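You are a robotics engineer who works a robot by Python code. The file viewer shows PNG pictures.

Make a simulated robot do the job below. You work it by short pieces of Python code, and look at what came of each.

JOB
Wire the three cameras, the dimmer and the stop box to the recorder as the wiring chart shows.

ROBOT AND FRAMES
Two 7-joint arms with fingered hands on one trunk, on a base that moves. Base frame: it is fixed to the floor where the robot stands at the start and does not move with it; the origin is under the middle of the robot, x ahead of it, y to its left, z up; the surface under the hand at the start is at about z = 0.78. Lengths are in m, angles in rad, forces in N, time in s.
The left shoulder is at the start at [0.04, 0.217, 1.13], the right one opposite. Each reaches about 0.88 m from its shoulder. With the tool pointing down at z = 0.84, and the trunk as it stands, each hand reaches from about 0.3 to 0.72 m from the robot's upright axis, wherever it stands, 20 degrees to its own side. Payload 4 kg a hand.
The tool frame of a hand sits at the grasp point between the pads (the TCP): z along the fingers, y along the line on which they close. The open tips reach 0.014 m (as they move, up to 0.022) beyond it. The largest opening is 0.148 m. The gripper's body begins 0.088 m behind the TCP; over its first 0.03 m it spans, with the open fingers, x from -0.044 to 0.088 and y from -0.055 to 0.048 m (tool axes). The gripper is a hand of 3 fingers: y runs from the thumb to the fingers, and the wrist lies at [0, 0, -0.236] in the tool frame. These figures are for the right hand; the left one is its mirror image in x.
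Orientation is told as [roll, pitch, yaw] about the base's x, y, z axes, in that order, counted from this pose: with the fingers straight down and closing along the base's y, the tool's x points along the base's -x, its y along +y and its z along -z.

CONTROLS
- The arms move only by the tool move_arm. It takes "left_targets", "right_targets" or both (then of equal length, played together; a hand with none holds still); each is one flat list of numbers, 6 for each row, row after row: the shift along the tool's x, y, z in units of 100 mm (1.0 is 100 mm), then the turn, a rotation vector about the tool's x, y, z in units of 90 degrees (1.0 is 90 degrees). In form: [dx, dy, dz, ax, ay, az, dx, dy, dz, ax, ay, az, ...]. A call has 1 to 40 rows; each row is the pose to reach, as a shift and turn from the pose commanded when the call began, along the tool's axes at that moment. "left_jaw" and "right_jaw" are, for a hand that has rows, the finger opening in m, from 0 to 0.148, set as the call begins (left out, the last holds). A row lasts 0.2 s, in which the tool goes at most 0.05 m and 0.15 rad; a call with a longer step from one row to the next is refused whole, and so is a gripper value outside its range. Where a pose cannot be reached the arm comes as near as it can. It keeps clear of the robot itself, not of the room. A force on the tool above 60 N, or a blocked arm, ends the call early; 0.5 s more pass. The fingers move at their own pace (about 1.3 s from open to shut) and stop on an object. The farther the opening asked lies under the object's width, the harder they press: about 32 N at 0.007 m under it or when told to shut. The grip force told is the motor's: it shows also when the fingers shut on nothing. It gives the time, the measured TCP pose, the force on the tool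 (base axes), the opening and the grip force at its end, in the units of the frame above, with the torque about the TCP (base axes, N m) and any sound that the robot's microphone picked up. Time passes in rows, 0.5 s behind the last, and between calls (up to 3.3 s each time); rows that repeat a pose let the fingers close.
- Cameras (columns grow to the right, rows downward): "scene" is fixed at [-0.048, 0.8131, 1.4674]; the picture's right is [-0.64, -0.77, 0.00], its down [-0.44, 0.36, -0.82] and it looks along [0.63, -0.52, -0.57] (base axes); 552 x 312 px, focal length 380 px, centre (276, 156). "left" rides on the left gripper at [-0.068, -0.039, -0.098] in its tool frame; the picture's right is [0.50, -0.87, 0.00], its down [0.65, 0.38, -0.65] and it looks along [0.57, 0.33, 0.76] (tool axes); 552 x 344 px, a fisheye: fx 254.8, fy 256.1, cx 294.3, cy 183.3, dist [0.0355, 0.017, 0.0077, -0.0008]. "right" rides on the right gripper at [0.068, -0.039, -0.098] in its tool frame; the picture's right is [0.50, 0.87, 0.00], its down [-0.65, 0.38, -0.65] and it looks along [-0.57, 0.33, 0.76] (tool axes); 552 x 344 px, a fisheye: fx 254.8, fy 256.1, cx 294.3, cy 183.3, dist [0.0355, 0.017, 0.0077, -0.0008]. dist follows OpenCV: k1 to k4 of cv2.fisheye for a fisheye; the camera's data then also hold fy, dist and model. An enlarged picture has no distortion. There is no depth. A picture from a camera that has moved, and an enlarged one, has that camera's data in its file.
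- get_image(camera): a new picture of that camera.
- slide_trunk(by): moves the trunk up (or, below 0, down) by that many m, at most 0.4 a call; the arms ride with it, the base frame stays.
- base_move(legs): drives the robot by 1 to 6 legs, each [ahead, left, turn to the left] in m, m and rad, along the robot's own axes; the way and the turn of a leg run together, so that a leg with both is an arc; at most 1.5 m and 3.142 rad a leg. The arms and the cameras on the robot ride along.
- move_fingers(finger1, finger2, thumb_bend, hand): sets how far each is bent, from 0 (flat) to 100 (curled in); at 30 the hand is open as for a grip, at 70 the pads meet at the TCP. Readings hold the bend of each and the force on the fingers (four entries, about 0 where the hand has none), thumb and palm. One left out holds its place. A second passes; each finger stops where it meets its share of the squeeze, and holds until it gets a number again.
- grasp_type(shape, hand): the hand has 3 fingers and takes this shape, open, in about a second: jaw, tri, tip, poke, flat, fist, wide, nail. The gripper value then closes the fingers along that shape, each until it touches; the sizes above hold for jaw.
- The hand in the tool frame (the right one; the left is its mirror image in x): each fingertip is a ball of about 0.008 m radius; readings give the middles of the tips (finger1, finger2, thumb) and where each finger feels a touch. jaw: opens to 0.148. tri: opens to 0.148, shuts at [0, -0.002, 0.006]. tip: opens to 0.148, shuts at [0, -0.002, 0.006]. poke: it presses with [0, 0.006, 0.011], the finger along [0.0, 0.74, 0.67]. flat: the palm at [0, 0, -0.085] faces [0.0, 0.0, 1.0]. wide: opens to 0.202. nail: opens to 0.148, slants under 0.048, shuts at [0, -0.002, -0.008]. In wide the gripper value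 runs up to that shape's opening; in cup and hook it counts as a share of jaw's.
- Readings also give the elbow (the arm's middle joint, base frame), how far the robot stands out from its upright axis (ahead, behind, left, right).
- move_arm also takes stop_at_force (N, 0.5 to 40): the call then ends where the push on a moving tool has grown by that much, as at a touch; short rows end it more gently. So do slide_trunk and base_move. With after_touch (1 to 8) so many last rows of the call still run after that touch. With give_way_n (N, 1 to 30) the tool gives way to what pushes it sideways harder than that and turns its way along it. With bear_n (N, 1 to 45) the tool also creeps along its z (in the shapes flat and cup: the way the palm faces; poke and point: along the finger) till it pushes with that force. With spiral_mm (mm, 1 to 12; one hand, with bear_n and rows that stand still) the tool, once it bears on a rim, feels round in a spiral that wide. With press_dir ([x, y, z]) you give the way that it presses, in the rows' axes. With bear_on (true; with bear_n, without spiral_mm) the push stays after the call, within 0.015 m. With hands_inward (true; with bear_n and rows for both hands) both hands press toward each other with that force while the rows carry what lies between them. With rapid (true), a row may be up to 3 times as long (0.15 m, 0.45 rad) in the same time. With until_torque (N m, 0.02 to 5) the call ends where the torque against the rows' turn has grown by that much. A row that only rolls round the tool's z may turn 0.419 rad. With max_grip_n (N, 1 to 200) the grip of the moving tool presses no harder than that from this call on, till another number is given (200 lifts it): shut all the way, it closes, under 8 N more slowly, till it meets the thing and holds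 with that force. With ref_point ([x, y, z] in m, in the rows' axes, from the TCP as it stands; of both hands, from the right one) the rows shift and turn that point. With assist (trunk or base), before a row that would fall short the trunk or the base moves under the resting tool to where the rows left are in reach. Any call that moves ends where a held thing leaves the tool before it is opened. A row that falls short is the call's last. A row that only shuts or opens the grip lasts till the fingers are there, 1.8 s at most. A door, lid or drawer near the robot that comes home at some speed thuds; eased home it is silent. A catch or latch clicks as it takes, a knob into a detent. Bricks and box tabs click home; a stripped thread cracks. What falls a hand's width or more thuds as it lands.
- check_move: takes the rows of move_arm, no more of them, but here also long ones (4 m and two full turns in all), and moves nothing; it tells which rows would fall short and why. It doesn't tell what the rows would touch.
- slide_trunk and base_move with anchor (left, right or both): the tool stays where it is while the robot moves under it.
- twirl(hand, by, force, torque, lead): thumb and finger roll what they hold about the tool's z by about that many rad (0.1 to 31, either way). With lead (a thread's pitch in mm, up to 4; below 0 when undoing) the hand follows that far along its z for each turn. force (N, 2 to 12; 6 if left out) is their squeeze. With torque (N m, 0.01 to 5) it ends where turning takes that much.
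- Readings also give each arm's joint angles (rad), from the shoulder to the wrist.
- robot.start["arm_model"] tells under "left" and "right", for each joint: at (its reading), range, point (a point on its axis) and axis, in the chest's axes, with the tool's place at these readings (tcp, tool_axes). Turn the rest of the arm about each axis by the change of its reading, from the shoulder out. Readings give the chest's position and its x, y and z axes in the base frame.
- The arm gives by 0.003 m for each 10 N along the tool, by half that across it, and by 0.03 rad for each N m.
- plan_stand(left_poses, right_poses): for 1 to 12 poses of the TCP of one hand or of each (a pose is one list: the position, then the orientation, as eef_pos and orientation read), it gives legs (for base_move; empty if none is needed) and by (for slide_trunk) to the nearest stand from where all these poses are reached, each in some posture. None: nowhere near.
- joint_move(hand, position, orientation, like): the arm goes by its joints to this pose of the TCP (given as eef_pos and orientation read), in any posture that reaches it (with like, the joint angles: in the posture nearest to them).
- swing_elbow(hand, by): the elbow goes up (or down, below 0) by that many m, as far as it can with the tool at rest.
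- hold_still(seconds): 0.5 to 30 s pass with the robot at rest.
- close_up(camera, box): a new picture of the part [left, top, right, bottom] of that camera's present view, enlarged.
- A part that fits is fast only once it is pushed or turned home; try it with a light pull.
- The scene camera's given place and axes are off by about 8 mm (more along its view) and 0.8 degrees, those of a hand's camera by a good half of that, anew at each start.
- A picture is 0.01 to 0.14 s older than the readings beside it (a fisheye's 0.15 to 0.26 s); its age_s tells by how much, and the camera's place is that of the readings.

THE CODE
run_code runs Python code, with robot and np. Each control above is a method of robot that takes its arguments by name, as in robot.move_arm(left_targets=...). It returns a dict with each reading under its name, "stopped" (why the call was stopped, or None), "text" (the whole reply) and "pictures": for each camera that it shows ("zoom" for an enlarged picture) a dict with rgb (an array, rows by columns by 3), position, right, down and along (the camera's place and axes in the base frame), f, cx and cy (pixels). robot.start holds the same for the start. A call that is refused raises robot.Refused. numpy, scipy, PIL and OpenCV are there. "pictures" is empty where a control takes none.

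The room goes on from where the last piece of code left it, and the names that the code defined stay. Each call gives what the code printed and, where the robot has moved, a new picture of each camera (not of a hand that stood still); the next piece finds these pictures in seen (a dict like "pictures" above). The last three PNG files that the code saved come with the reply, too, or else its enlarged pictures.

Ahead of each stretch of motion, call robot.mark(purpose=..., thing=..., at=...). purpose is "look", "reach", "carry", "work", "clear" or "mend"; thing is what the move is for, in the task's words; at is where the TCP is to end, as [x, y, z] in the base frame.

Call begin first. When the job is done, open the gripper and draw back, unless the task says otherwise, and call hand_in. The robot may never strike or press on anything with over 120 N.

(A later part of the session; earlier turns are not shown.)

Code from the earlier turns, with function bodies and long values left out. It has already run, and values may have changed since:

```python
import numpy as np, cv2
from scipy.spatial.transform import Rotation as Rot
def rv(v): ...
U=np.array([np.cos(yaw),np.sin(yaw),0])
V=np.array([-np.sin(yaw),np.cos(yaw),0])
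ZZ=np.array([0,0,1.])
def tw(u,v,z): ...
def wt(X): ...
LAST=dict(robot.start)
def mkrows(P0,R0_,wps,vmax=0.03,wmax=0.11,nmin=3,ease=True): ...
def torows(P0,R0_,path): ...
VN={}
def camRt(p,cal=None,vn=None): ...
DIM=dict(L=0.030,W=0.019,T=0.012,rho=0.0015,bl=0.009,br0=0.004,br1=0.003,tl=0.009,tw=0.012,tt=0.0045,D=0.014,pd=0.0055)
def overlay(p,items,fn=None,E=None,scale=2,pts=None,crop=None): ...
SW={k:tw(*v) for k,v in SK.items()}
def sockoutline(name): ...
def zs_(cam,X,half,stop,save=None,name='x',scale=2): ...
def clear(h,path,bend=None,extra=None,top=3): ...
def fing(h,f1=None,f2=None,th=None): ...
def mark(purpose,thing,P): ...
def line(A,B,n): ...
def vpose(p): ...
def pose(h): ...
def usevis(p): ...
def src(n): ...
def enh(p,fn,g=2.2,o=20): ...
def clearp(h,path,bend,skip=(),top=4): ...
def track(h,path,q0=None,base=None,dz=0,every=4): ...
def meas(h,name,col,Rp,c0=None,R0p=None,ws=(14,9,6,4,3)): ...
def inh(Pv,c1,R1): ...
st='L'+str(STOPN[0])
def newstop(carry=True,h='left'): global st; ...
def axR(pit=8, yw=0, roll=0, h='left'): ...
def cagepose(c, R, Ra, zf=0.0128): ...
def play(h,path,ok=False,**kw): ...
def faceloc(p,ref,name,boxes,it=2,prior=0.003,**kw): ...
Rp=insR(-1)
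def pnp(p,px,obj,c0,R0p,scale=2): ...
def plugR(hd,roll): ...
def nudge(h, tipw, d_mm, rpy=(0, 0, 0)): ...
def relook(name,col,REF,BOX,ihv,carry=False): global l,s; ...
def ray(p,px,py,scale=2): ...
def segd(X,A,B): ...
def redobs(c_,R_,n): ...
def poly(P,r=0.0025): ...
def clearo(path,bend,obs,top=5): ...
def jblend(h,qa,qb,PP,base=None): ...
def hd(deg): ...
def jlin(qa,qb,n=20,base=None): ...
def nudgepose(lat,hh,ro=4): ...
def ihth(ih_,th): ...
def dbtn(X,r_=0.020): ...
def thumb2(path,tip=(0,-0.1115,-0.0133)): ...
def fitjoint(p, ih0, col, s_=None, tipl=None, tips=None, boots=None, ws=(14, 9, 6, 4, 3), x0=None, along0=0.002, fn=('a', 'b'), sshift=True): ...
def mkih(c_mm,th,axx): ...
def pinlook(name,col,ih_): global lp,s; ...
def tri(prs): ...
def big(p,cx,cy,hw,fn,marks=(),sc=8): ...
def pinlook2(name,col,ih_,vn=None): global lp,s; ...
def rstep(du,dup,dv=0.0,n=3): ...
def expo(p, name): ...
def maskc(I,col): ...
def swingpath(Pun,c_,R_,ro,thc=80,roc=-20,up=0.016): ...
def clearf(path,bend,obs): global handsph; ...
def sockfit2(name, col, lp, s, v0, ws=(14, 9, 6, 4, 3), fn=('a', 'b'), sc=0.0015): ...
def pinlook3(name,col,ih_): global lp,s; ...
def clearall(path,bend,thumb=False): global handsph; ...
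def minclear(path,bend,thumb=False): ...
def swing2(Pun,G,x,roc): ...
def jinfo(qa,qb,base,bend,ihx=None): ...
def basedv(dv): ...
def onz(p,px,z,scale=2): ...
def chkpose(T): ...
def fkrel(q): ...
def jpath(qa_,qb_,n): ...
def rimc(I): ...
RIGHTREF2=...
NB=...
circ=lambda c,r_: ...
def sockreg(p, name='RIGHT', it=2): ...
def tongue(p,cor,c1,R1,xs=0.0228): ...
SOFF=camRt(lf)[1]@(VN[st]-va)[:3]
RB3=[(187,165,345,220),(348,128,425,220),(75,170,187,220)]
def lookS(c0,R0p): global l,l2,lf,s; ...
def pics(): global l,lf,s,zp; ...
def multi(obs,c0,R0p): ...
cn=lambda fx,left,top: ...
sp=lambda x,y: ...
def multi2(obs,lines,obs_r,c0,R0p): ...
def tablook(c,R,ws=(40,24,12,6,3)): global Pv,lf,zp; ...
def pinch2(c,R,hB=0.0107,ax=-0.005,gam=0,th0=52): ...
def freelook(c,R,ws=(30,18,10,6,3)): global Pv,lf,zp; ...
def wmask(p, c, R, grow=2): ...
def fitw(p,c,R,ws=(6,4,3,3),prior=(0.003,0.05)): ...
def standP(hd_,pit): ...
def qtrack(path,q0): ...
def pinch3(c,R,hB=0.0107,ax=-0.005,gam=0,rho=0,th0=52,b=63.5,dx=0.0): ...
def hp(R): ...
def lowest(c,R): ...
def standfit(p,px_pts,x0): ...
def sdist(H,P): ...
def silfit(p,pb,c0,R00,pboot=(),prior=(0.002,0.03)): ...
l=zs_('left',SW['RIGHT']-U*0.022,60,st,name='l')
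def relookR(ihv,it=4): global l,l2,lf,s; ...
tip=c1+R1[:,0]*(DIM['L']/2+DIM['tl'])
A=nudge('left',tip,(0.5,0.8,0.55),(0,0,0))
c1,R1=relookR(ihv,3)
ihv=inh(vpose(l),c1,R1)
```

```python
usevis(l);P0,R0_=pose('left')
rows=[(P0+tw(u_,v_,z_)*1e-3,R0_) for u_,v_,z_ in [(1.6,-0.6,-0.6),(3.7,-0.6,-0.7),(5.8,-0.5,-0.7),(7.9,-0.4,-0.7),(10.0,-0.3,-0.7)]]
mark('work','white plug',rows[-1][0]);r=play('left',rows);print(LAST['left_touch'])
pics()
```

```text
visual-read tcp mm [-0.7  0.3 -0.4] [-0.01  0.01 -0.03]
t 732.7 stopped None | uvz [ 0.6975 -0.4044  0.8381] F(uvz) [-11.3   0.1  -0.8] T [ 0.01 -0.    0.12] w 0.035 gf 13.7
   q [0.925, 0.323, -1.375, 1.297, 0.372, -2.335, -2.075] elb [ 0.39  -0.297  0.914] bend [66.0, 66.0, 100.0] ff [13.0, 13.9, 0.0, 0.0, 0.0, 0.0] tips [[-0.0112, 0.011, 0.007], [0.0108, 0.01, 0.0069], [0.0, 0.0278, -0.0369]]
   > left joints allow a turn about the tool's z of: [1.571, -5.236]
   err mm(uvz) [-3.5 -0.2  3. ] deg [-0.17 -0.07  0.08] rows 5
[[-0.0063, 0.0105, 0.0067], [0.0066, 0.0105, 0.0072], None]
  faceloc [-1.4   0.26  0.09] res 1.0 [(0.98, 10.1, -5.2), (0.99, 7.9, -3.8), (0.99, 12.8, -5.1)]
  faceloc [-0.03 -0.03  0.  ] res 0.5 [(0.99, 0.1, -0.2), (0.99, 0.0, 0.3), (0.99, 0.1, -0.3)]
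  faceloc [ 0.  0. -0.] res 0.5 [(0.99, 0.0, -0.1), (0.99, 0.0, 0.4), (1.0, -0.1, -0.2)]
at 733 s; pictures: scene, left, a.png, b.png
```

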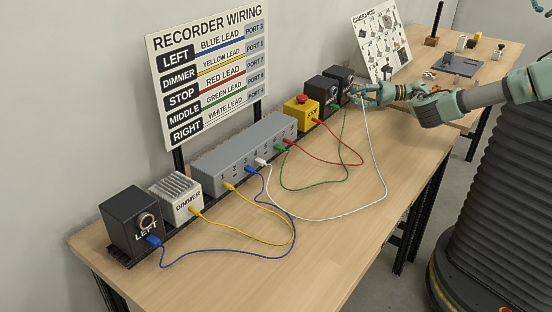

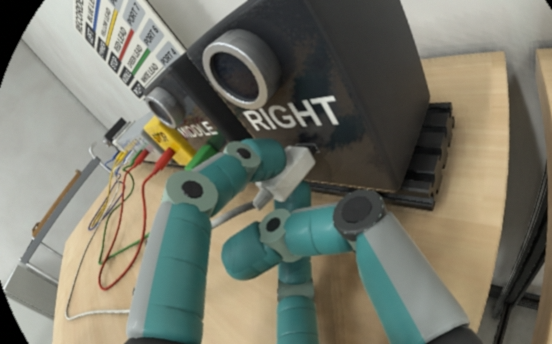

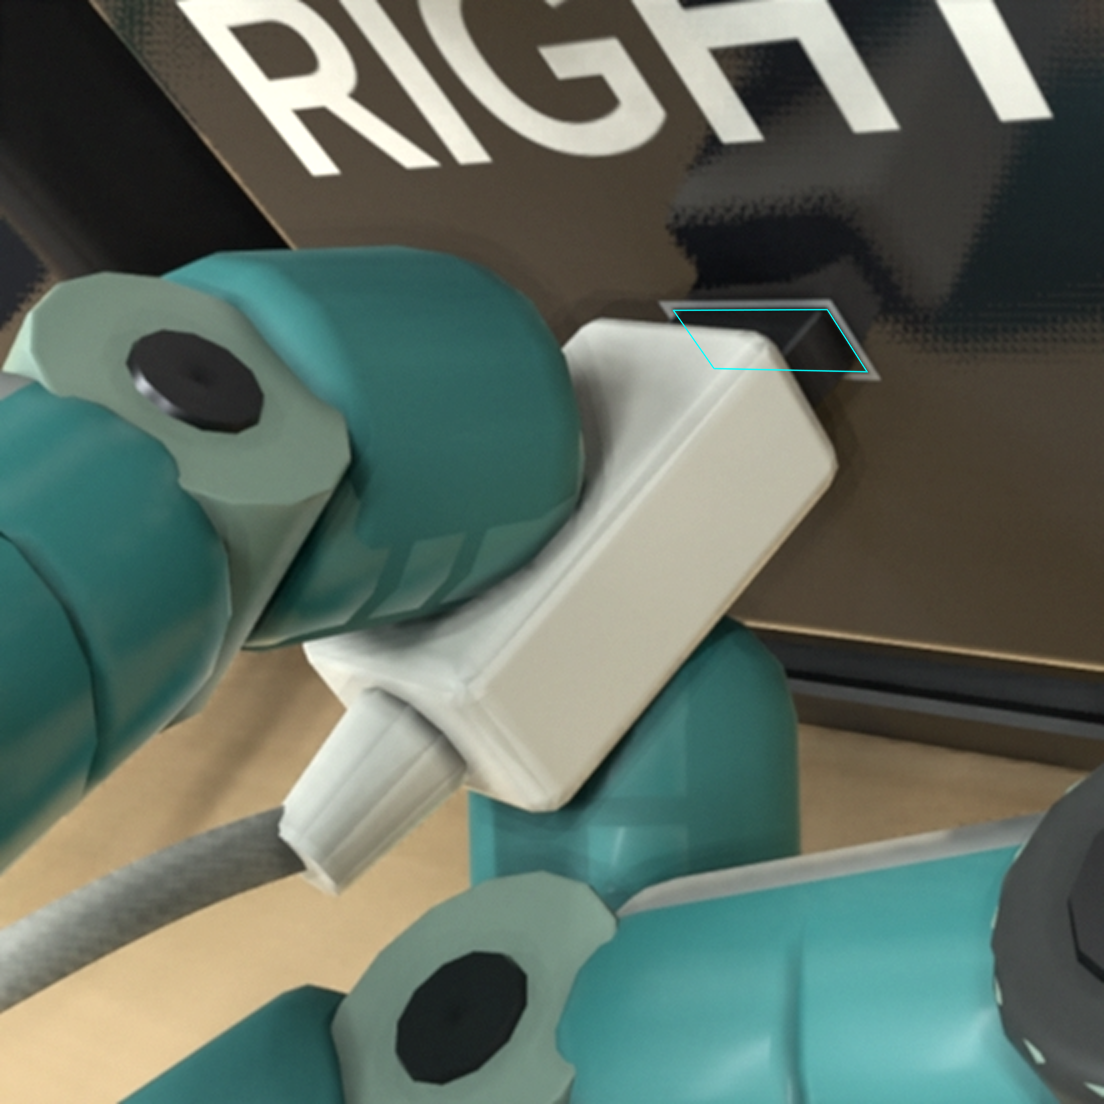

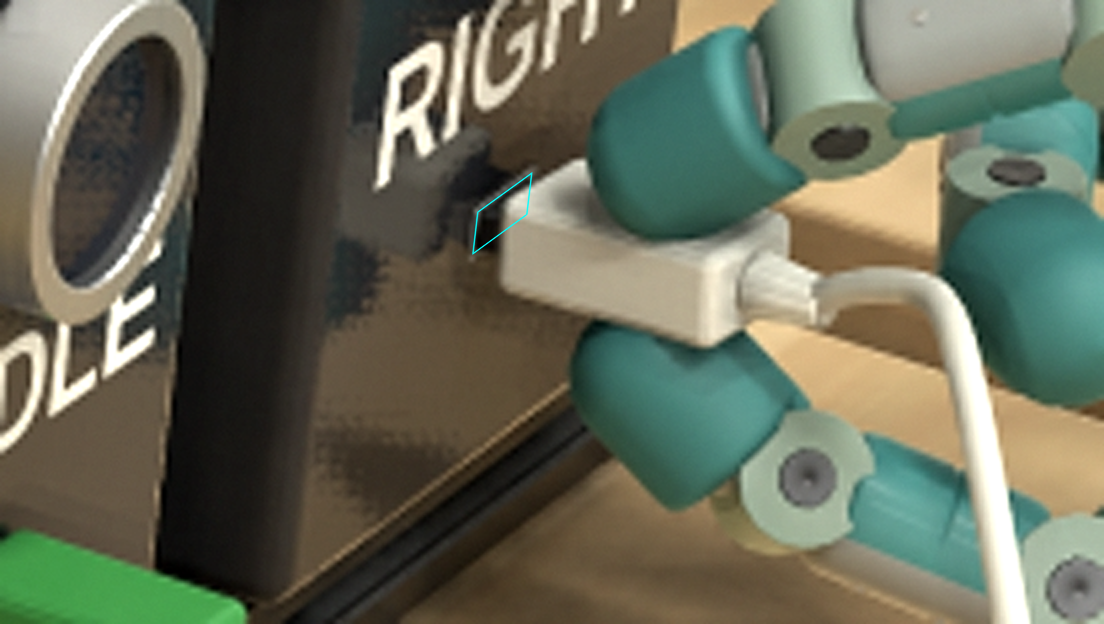

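```python
R0p=rv(ZZ*np.radians(-6))@rv(V*np.radians(2))@Rp;c0=SW['RIGHT']+U*0.005-R0p[:,0]*(DIM['L']/2+DIM['tl'])
(c6,R6),(c5,R5)=lookS(c0,R0p)
c1,R1=meas('left','RIGHT','w',Rp,c5,R5,ws=(6,4,3))
```

```text
faceloc [-1.4   0.26  0.1 ] res 1.0 [(0.98, 10.1, -5.2), (0.99, 7.9, -3.8), (0.99, 12.8, -5.1)]
  faceloc [-0.03 -0.03  0.  ] res 0.5 [(0.99, 0.1, -0.2), (0.99, 0.0, 0.3), (0.99, 0.1, -0.3)]
  faceloc [ 0.  0. -0.] res 0.5 [(0.99, 0.0, -0.1), (0.99, -0.0, 0.4), (1.0, -0.1, -0.2)]
  fit n [77] med px 0.45 sd(mm,deg) [0.73 1.02 0.52 0.54 0.4  0.7 ]
scene only
tip - socket (u,v,z) mm [ 4.48 -1.77 -0.56]  roll/pitch/yaw deg [ 0.8  4.9 -9. ]
  fit n [165] med px 0.19 sd(mm,deg) [0.04 0.07 0.05 0.22 0.17 0.25]
hand only
tip - socket (u,v,z) mm [ 5.58  1.03 -1.11]  roll/pitch/yaw deg [ 0.7  5.1 -3.9]
   slide -0.85 mm, scene med 1.06 px
   slide -0.00 mm, scene med 1.06 px
  fit n [166, 80] med px 0.27 sd(mm,deg) [0.03 0.04 0.03 0.25 0.11 0.15]
tip - socket (u,v,z) mm [ 5.08  0.23 -0.46]  roll/pitch/yaw deg [ 0.5  4.7 -4.3]
  vis [ 0.6969 -0.4043  0.8363] read [ 0.6975 -0.4044  0.8381]
  in hand mm [ 0.   7.6 11.1] axis [ 0.055 -0.659  0.75 ] thick [ 0.998  0.056 -0.024]
  touch in plug [array([-5.6,  0.6, -6.1]), array([-4.5,  0.6,  6.8]), None]
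at 733 s; pictures: a.png, b.png
```

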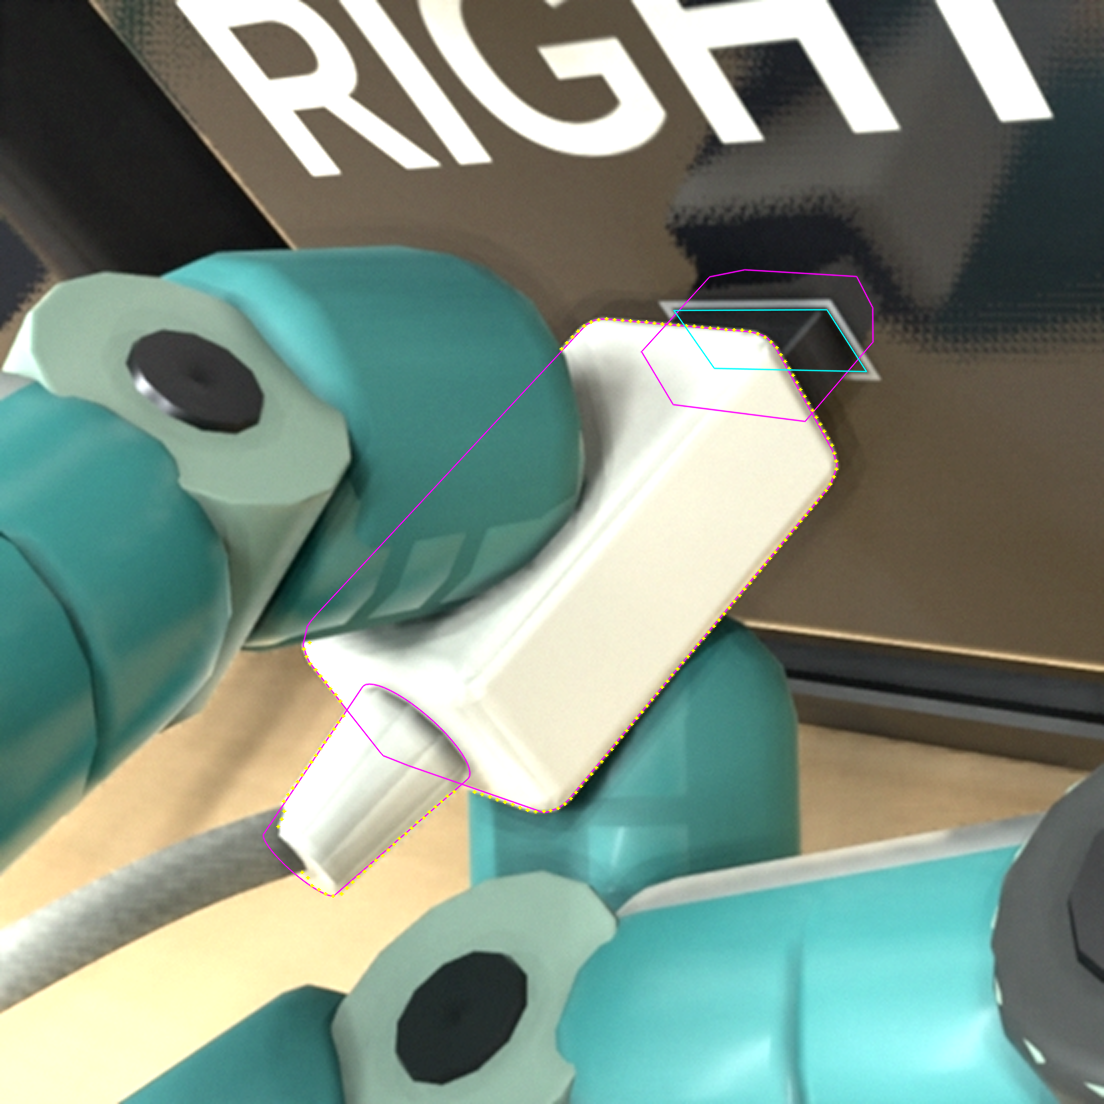

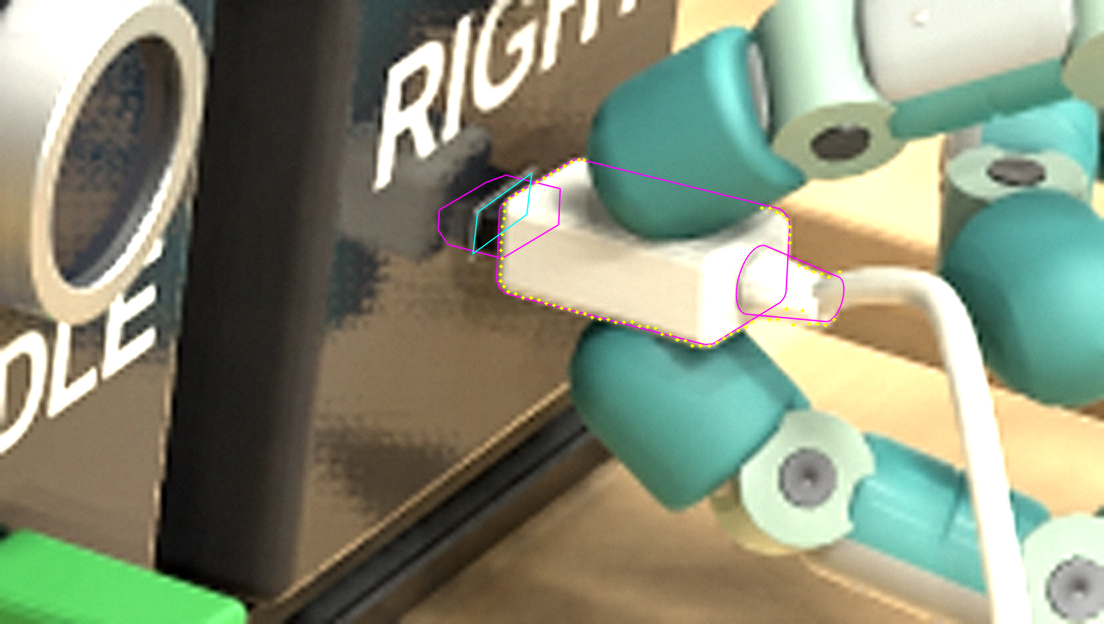

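```python
mark('reach','white plug',pose('left')[0]);r=fing('left',63.5,63.5)
R0p=rv(ZZ*np.radians(-2))@rv(V*np.radians(-3))@Rp;c0=SW['RIGHT']+U*0.005-R0p[:,0]*(DIM['L']/2+DIM['tl'])
(c6,R6),(c5,R5)=lookS(c0,R0p)
```

```text
t 733.5 stopped None | uvz [ 0.7015 -0.4028  0.8385] F(uvz) [-0.2  0.7  0.3] T [-0.01 -0.01 -0.01] w 0.0363 gf 0.1
   q [0.93, 0.326, -1.379, 1.297, 0.37, -2.325, -2.077] elb [ 0.39  -0.298  0.916] bend [62.0, 62.0, 100.0] ff [0.0, 0.0, 0.0, 0.1, 0.0, 0.0] tips [[-0.0192, 0.0116, 0.007], [0.0186, 0.0119, 0.0064], [0.0, 0.0278, -0.0369]]
  faceloc [ 0.27 -0.3  -1.69] res 1.0 [(0.99, -3.3, -7.3), (1.0, -2.7, -7.0), (0.84, -3.8, -8.1)]
  faceloc [ 0.03  0.05 -0.03] res 1.0 [(1.0, 0.0, 0.0), (0.99, 0.1, 0.5), (0.84, -0.1, -0.8)]
  faceloc [ 0.  0. -0.] res 1.0 [(1.0, 0.0, 0.1), (0.99, 0.0, 0.6), (0.84, -0.1, -0.7)]
  fit n [101] med px 0.43 sd(mm,deg) [0.82 1.14 0.59 0.56 0.26 0.58]
scene only
tip - socket (u,v,z) mm [ 5.95 -3.13 -1.72]  roll/pitch/yaw deg [ 0.3  4.5 -8.1]
  fit n [223] med px 0.26 sd(mm,deg) [0.04 0.08 0.05 0.18 0.16 0.24]
hand only
tip - socket (u,v,z) mm [ 5.44  0.6  -0.95]  roll/pitch/yaw deg [ 0.4  4.7 -6.6]
at 734 s; pictures: scene, left, b.png, a.png
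```

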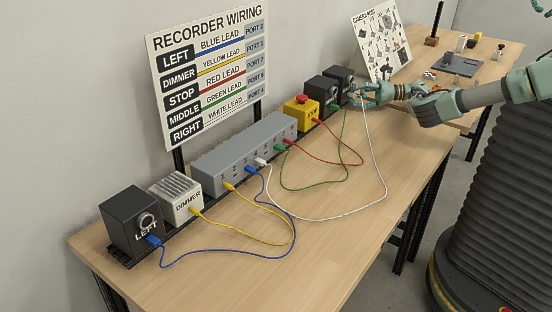

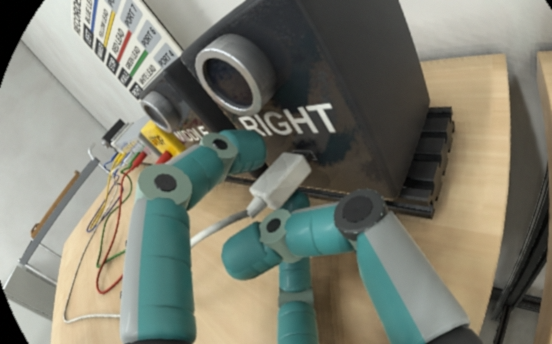

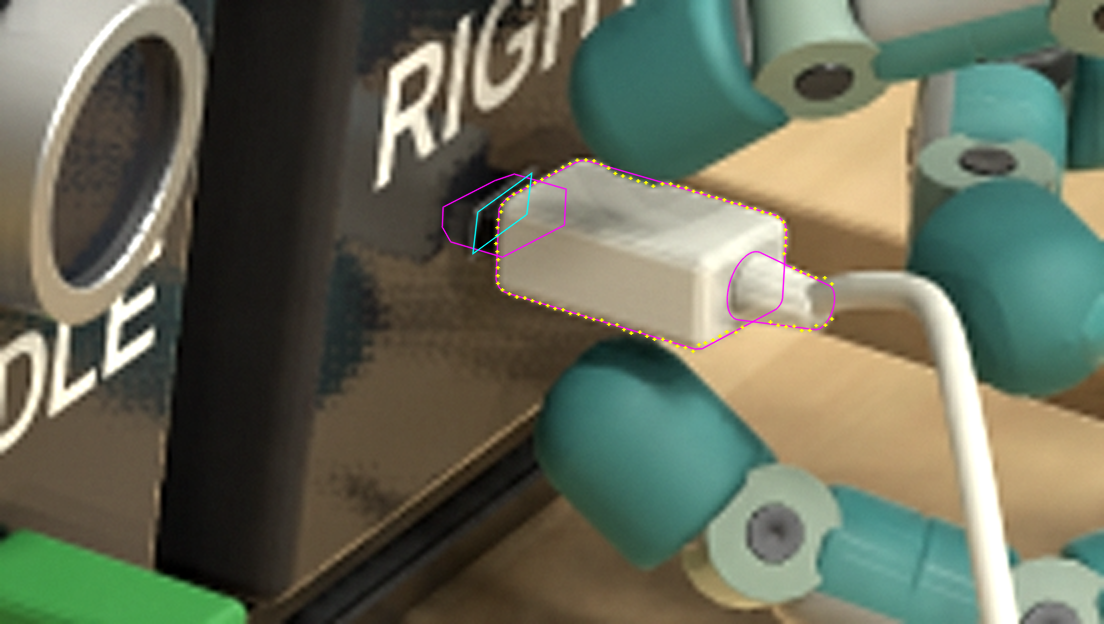

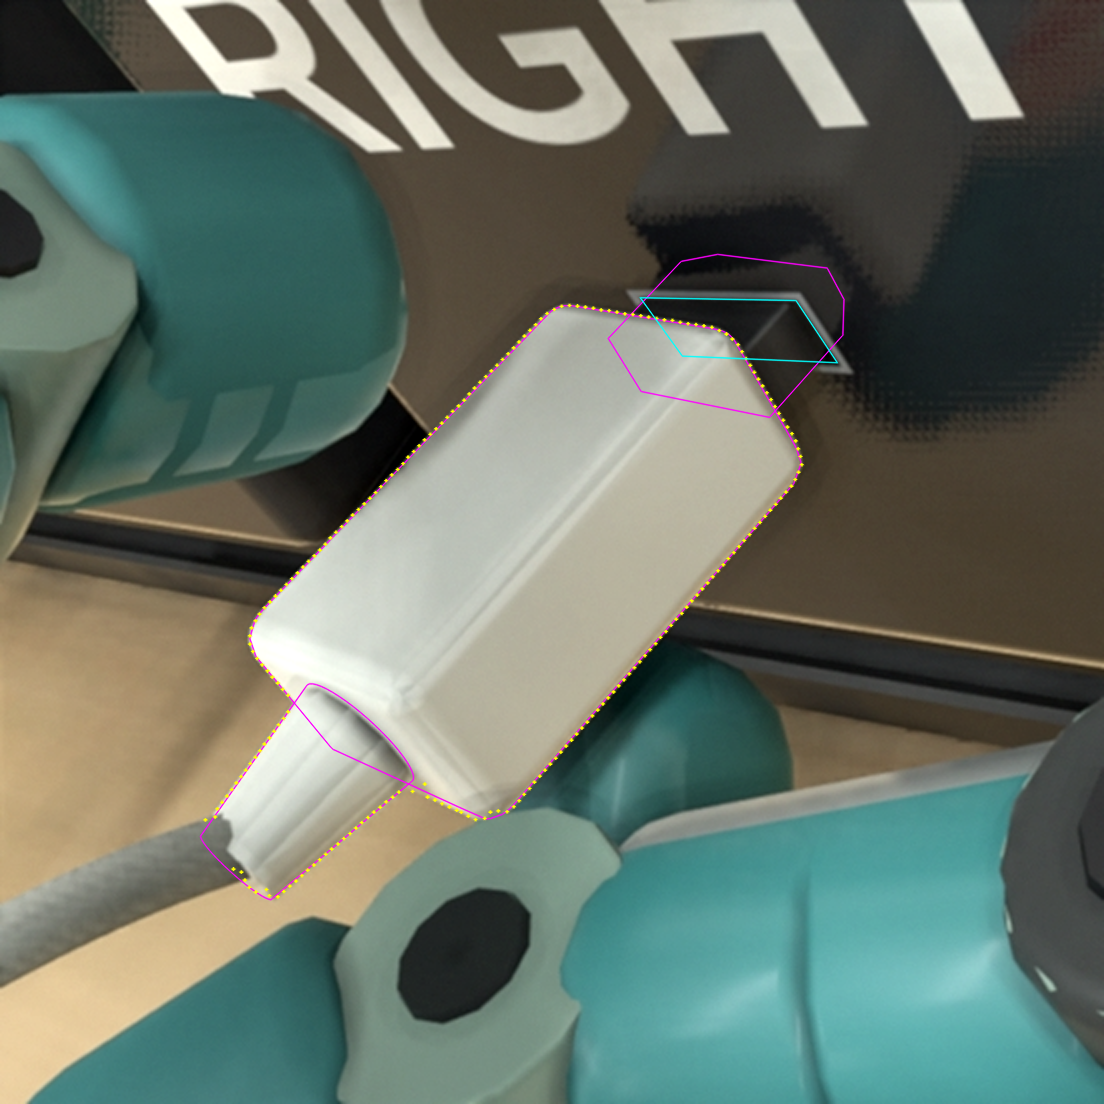

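```python
c,R=meas('left','RIGHT','w',Rp,c5,R5,ws=(6,4,3))
usevis(l);P0=pose('left')
Ra=axR(7,-3);G=cagepose(c,R,Ra,0.0135);Bk=(G[0]-Ra[:,2]*0.022,Ra)
rot=Rot.from_matrix(P0[1].T@Ra).as_rotvec();print(np.degrees(rot),wt(P0[0]),wt(G[0]),wt(Bk[0]))
M1=(P0[0]-P0[1][:,2]*0.016-U*0.008,P0[1]@rv(rot*0.25))
path=mkrows(P0[0],P0[1],[M1,Bk],vmax=0.015);print(len(path))
OBST={'w2':(c,R)}
clearp('left',path,[62.5,62.5,100]);clear('left',path,extra=NB);track('left',path)
print([round((p[0]-p[1][:,2]*0.236)[2],3) for p in path])
print(robot.check_move(left_targets=torows(P0[0],P0[1],path))['text'])
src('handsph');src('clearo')
```

```text
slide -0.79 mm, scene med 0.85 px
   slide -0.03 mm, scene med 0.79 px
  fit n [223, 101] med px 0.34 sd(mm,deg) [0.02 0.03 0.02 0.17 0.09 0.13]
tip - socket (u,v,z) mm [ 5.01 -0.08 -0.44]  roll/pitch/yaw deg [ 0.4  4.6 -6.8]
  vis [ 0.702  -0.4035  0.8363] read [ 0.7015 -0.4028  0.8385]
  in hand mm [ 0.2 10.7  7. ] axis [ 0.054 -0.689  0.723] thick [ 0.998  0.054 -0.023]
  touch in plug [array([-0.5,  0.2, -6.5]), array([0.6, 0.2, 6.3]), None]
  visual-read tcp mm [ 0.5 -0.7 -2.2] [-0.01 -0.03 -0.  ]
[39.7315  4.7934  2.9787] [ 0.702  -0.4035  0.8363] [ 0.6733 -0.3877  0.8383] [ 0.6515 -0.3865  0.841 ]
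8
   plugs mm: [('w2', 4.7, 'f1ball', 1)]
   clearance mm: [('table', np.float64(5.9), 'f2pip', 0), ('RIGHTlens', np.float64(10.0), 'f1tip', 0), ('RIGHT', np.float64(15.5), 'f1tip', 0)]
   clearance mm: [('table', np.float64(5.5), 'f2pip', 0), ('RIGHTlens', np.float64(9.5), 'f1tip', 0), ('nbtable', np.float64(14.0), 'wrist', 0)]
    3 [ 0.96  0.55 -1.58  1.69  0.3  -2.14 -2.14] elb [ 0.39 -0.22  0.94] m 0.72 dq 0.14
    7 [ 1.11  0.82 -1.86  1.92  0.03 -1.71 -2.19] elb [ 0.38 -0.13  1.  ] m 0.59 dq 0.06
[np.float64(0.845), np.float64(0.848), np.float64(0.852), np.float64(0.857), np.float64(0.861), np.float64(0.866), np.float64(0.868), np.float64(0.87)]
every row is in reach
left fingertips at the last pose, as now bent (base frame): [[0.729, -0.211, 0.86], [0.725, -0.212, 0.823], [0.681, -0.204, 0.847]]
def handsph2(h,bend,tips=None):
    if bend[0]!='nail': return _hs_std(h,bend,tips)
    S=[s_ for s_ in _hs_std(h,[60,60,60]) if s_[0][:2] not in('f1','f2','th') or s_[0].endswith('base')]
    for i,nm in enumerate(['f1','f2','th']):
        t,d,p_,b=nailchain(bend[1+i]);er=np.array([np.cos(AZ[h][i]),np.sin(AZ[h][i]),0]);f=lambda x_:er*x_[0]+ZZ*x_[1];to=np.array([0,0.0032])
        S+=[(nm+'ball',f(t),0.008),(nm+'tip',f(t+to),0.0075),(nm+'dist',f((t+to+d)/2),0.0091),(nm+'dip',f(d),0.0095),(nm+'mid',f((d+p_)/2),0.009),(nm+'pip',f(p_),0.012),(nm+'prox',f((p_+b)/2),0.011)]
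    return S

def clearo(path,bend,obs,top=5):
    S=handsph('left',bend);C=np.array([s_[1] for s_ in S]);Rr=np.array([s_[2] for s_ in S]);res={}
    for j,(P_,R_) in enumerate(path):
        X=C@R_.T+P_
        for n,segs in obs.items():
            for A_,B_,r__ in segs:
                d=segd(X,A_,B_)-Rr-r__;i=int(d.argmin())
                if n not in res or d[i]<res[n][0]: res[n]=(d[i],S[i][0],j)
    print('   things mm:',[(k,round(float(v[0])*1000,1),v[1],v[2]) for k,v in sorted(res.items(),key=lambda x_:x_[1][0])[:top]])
at 734 s; pictures: scene, a.png, b.png
```

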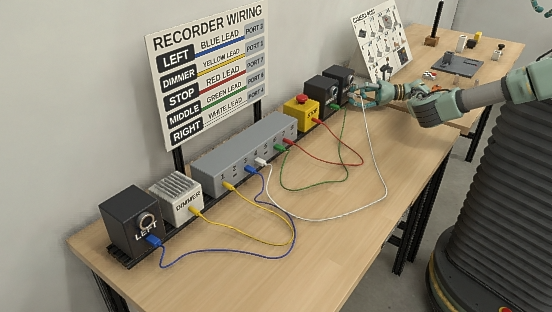

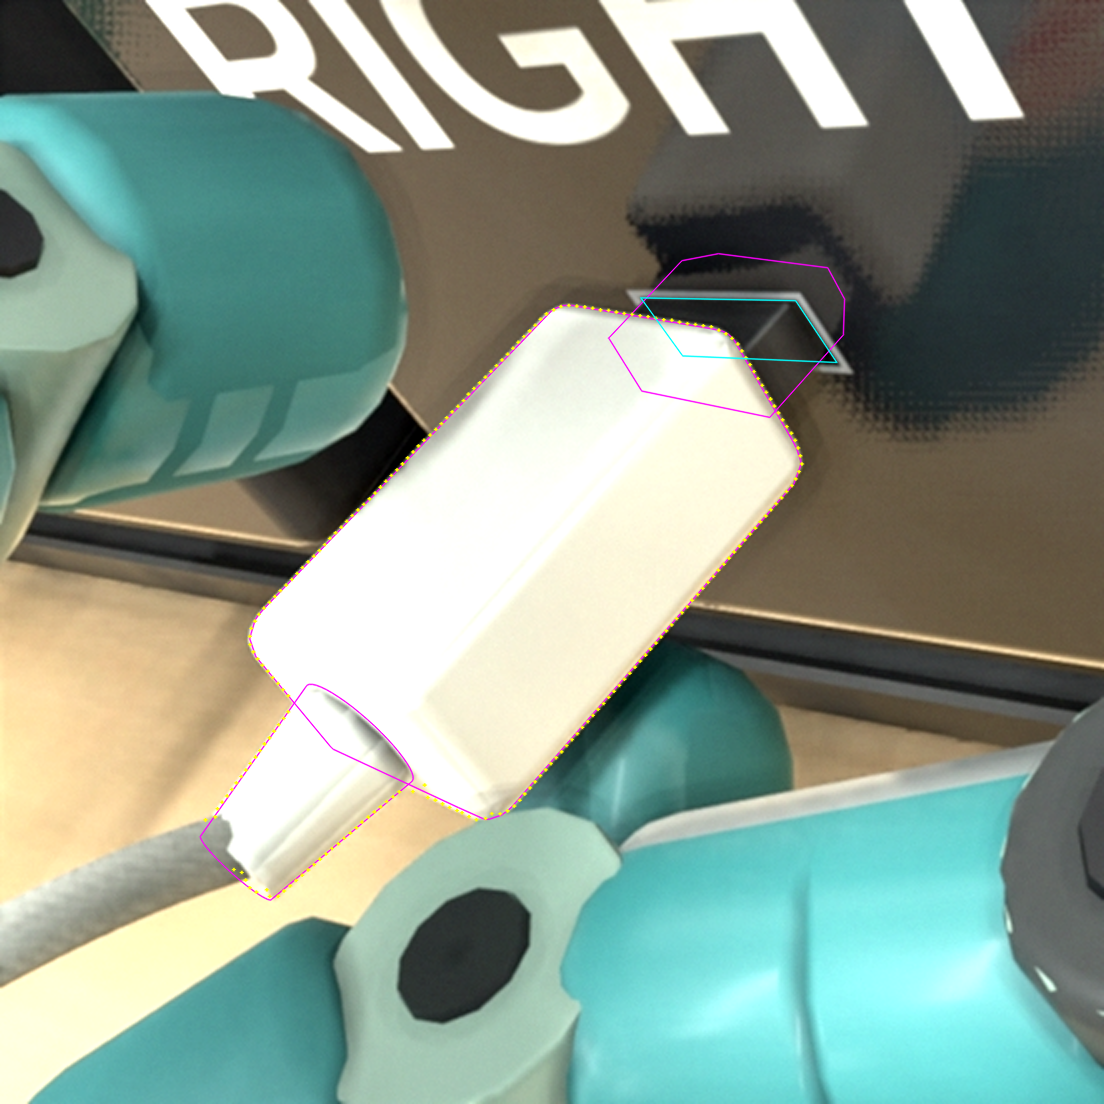

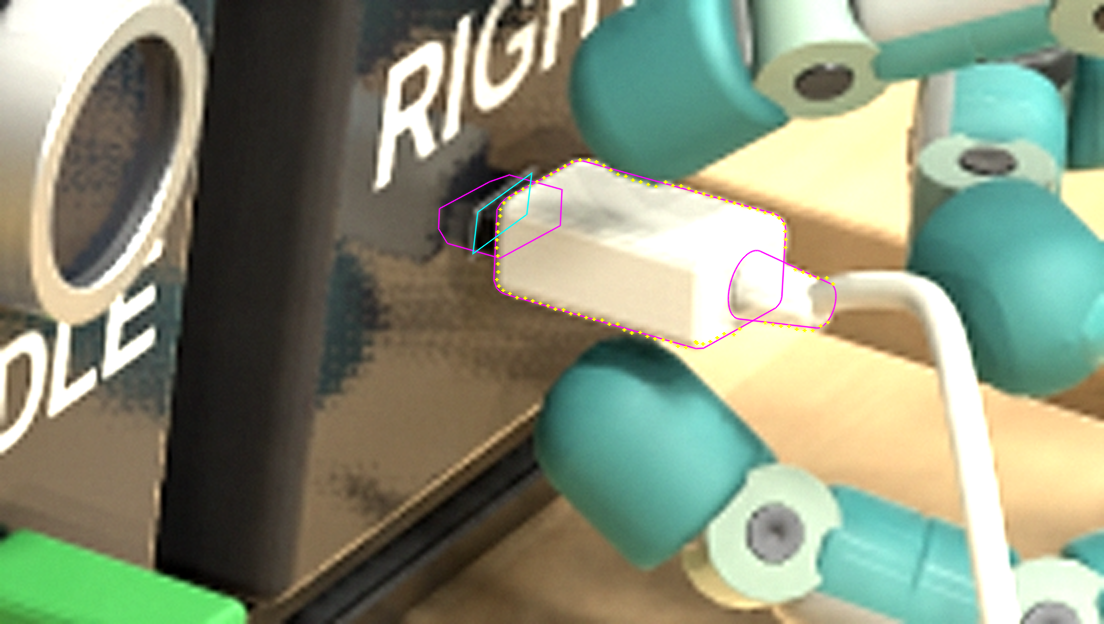

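```python
Ra=axR(7,0);G=cagepose(c,R,Ra,0.0135);Bk=(G[0]-Ra[:,2]*0.022,Ra)
rot=Rot.from_matrix(P0[1].T@Ra).as_rotvec()
M1=(P0[0]-P0[1][:,2]*0.016-U*0.008,P0[1]@rv(rot*0.25))
path=mkrows(P0[0],P0[1],[M1,Bk],vmax=0.015);clearp('left',path,[62.5,62.5,100])
mark('reach','white plug',G[0]);r=play('left',path+[Bk])
newstop(False,'left');lf=zs_('left',SW['RIGHT']+ZZ*0.018,70,st,name='lf');faceloc(lf,RIGHTREF2,'RIGHT',RB3,it=4)
o,C=camRt(lf);VN[st][:3]+=C.T@SOFF
l=zs_('left',SW['RIGHT']-U*0.025,55,st,name='l');s=zs_('scene',SW['RIGHT']-U*0.03,14,'S',name='s');s['stop']='SR'
overlay(enh(l,None,1.3,5),[(c,R,'w')],'a',pts=[sockoutline('RIGHT')]);overlay(enh(s,None,1.3,5),[(c,R,'w')],'b',pts=[sockoutline('RIGHT')])
```

```text
plugs mm: [('w2', 4.8, 'f1ball', 1)]
   clearance mm: [('table', np.float64(5.9), 'f2pip', 0), ('RIGHTlens', np.float64(10.5), 'f1tip', 0), ('RIGHT', np.float64(16.3), 'f1tip', 0)]
t 735.4 stopped None | uvz [ 0.6506 -0.3868  0.8412] F(uvz) [ 0.1 -0.8  0.6] T [-0.01  0.02 -0.01] w 0.0355 gf 0.1
   q [1.079, 0.81, -1.792, 1.948, 0.091, -1.799, -2.201] elb [ 0.38  -0.136  0.988] bend [63.0, 63.0, 100.0] ff [0.0, 0.0, 0.0, 0.1, 0.1, 0.0] tips [[-0.0181, 0.0109, 0.0063], [0.0175, 0.0116, 0.0058], [0.0, 0.0278, -0.0369]]
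   > left joints allow a turn about the tool's z of: [1.396, -5.76]
   err mm(uvz) [-0.3  0.5 -2. ] deg [-0.04 -0.29 -0.11] rows 8
  faceloc [1.23 0.15 0.96] res 1.3 [(0.99, -0.5, 7.7), (1.0, 0.6, 7.9), (0.99, -1.5, 6.6)]
  faceloc [ 0.07  0.01 -0.03] res 1.2 [(0.99, -0.1, 0.1), (1.0, 0.1, 0.7), (1.0, -0.1, -0.8)]
  faceloc [ 0.  0. -0.] res 1.2 [(0.99, -0.1, 0.1), (1.0, 0.1, 0.7), (1.0, -0.0, -0.9)]
  faceloc [ 0.  0. -0.] res 1.2 [(0.99, -0.1, 0.1), (1.0, 0.1, 0.7), (1.0, -0.0, -0.9)]
at 735 s; pictures: scene, left, a.png, b.png
```

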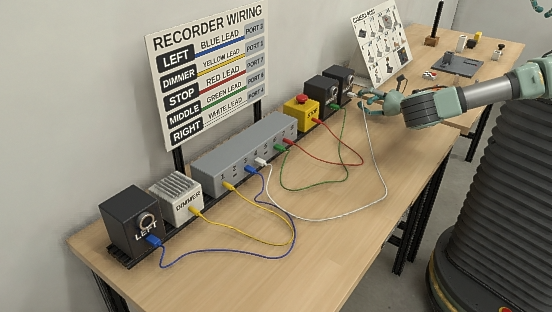

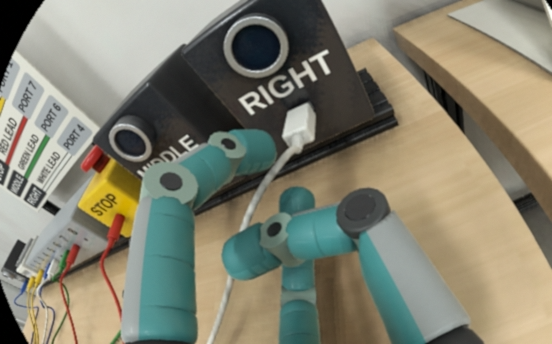

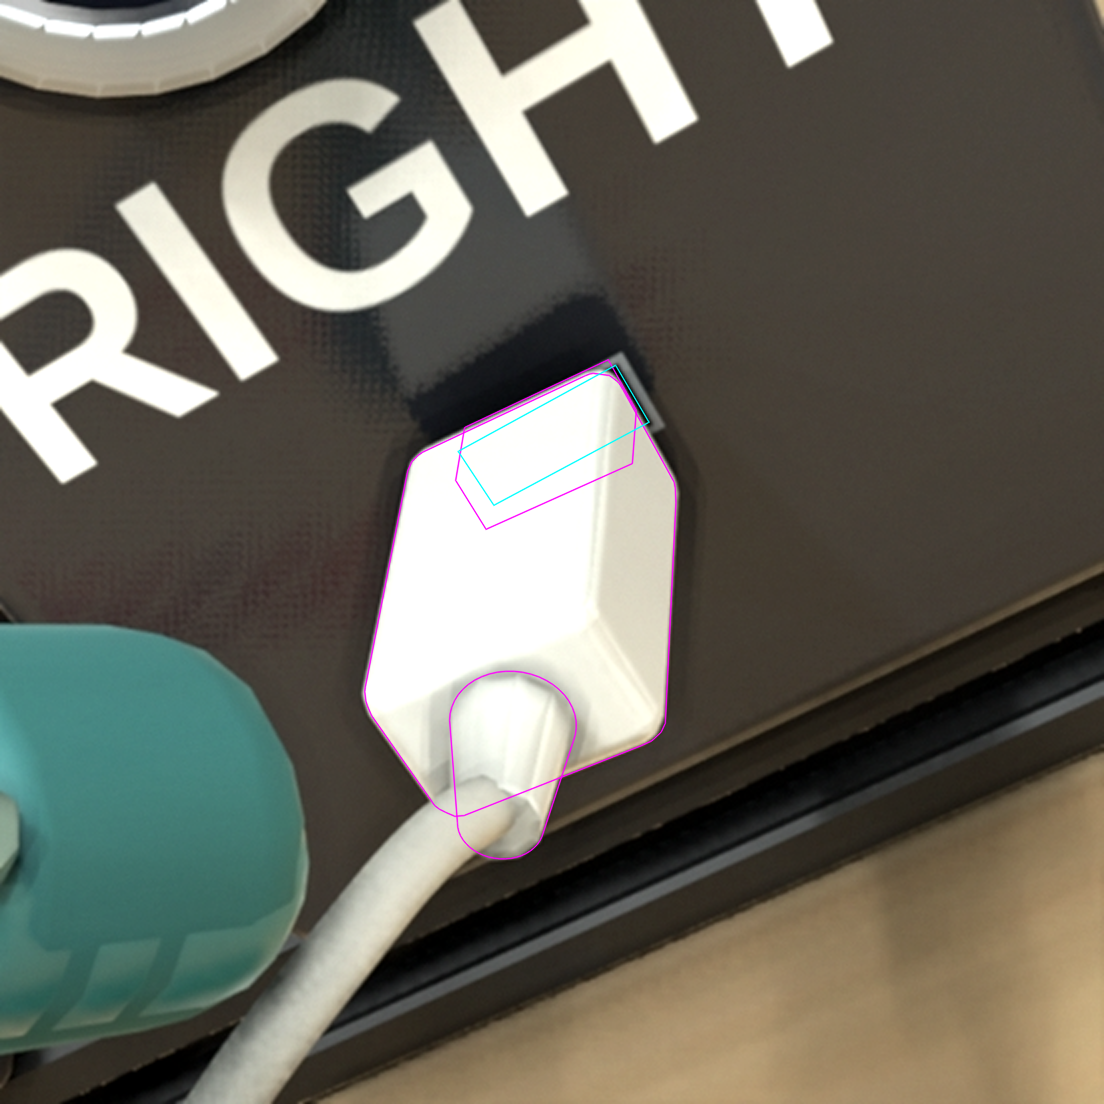

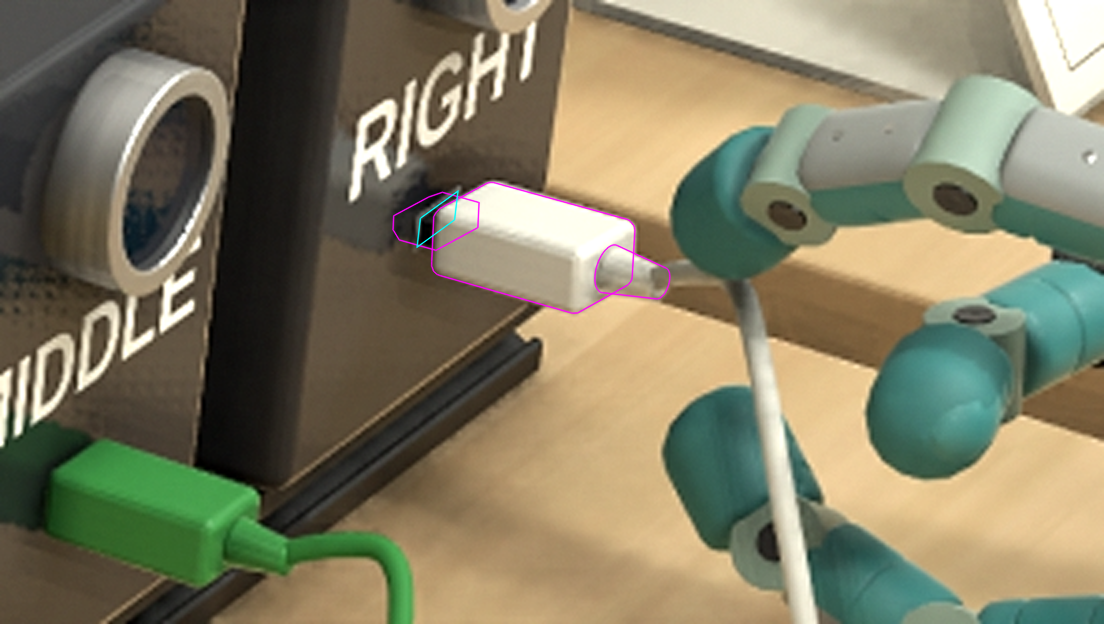

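```python
c,R=meas('left','RIGHT','w',Rp,c,R,ws=(6,4,3))
usevis(l);P0=pose('left');G=cagepose(c,R,axR(7,0),0.0135);print(wt(G[0]-P0[0])*1000)
mark('reach','white plug',G[0]);r=play('left',[P0]*4+line(P0,G,4)+[G]*3,left_jaw=0.026,max_grip_n=200)
newstop(False,'left');lf=zs_('left',SW['RIGHT']+ZZ*0.018,70,st,name='lf');faceloc(lf,RIGHTREF2,'RIGHT',RB3,it=4)
o,C=camRt(lf);VN[st][:3]+=C.T@SOFF
l=zs_('left',SW['RIGHT']-U*0.025,55,st,name='l');s=zs_('scene',SW['RIGHT']-U*0.03,14,'S',name='s');s['stop']='SR'
overlay(enh(l,None,1.3,5),[(c,R,'w')],'a',pts=[sockoutline('RIGHT')]);overlay(enh(s,None,1.3,5),[(c,R,'w')],'b',pts=[sockoutline('RIGHT')])
Pv=vpose(l);print('rear face in tool',(Pv[1].T@(c-R[:,0]*0.015-Pv[0])*1000).round(1),wt(Pv[0]),wt(G[0]))
```

```text
slide -0.44 mm, scene med 0.45 px
   slide 0.14 mm, scene med 0.50 px
  fit n [153, 70] med px 0.23 sd(mm,deg) [0.07 0.03 0.04 0.2  0.09 0.08]
tip - socket (u,v,z) mm [ 4.89 -0.32 -0.16]  roll/pitch/yaw deg [-1.   4.4 -7.3]
  vis [ 0.6507 -0.388   0.8403] read [ 0.6506 -0.3868  0.8412]
  in hand mm [-1.7 -2.8 50.6] axis [-0.043 -0.13   0.991] thick [ 0.999 -0.011  0.042]
  touch in plug [array([-45. ,  -7.5,  -6.6]), array([-45.1,  -7.6,   6.4]), None]
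  visual-read tcp mm [ 0.  -1.2 -0.9] [-0.09  0.11 -0.03]
[22.524   0.2536 -1.953 ]
t 738.2 stopped None | uvz [ 0.6725 -0.3864  0.8407] F(uvz) [-0.5  0.7  0.4] T [ 0.01 -0.02 -0.04] w 0.0263 gf 0.0
   q [1.117, 0.799, -1.805, 1.876, 0.091, -1.71, -2.222] elb [ 0.384 -0.142  0.996] bend [63.0, 63.0, 63.0] ff [0.1, 0.0, 0.0, 0.0, 0.0, 0.1] tips [[-0.0181, 0.0109, 0.0063], [0.0175, 0.0116, 0.0058], [0.0003, -0.021, 0.0061]]
   > left joints allow a turn about the tool's z of: [1.396, -5.76]
   err mm(uvz) [-0.7  0.2  1.5] deg [-0.25  0.72  0.  ] rows 11
  faceloc [-0.09 -0.07  0.13] res 0.3 [(0.99, -0.2, 0.4), (0.99, -0.4, 0.7), (0.98, -0.2, 0.2)]
  faceloc [-0.02 -0.    0.01] res 0.3 [(0.99, 0.0, -0.0), (0.99, -0.0, 0.2), (0.98, 0.0, -0.3)]
  faceloc [-0. -0.  0.] res 0.3 [(0.99, 0.0, 0.0), (0.99, 0.0, 0.3), (0.98, -0.0, -0.2)]
  faceloc [-0. -0.  0.] res 0.3 [(0.99, 0.0, 0.0), (0.99, 0.0, 0.2), (0.98, -0.0, -0.2)]
rear face in tool [-0.3 -2.9 13. ] [ 0.6733 -0.386   0.8386] [ 0.6732 -0.3878  0.8383]
at 738 s; pictures: scene, left, a.png, b.png
```

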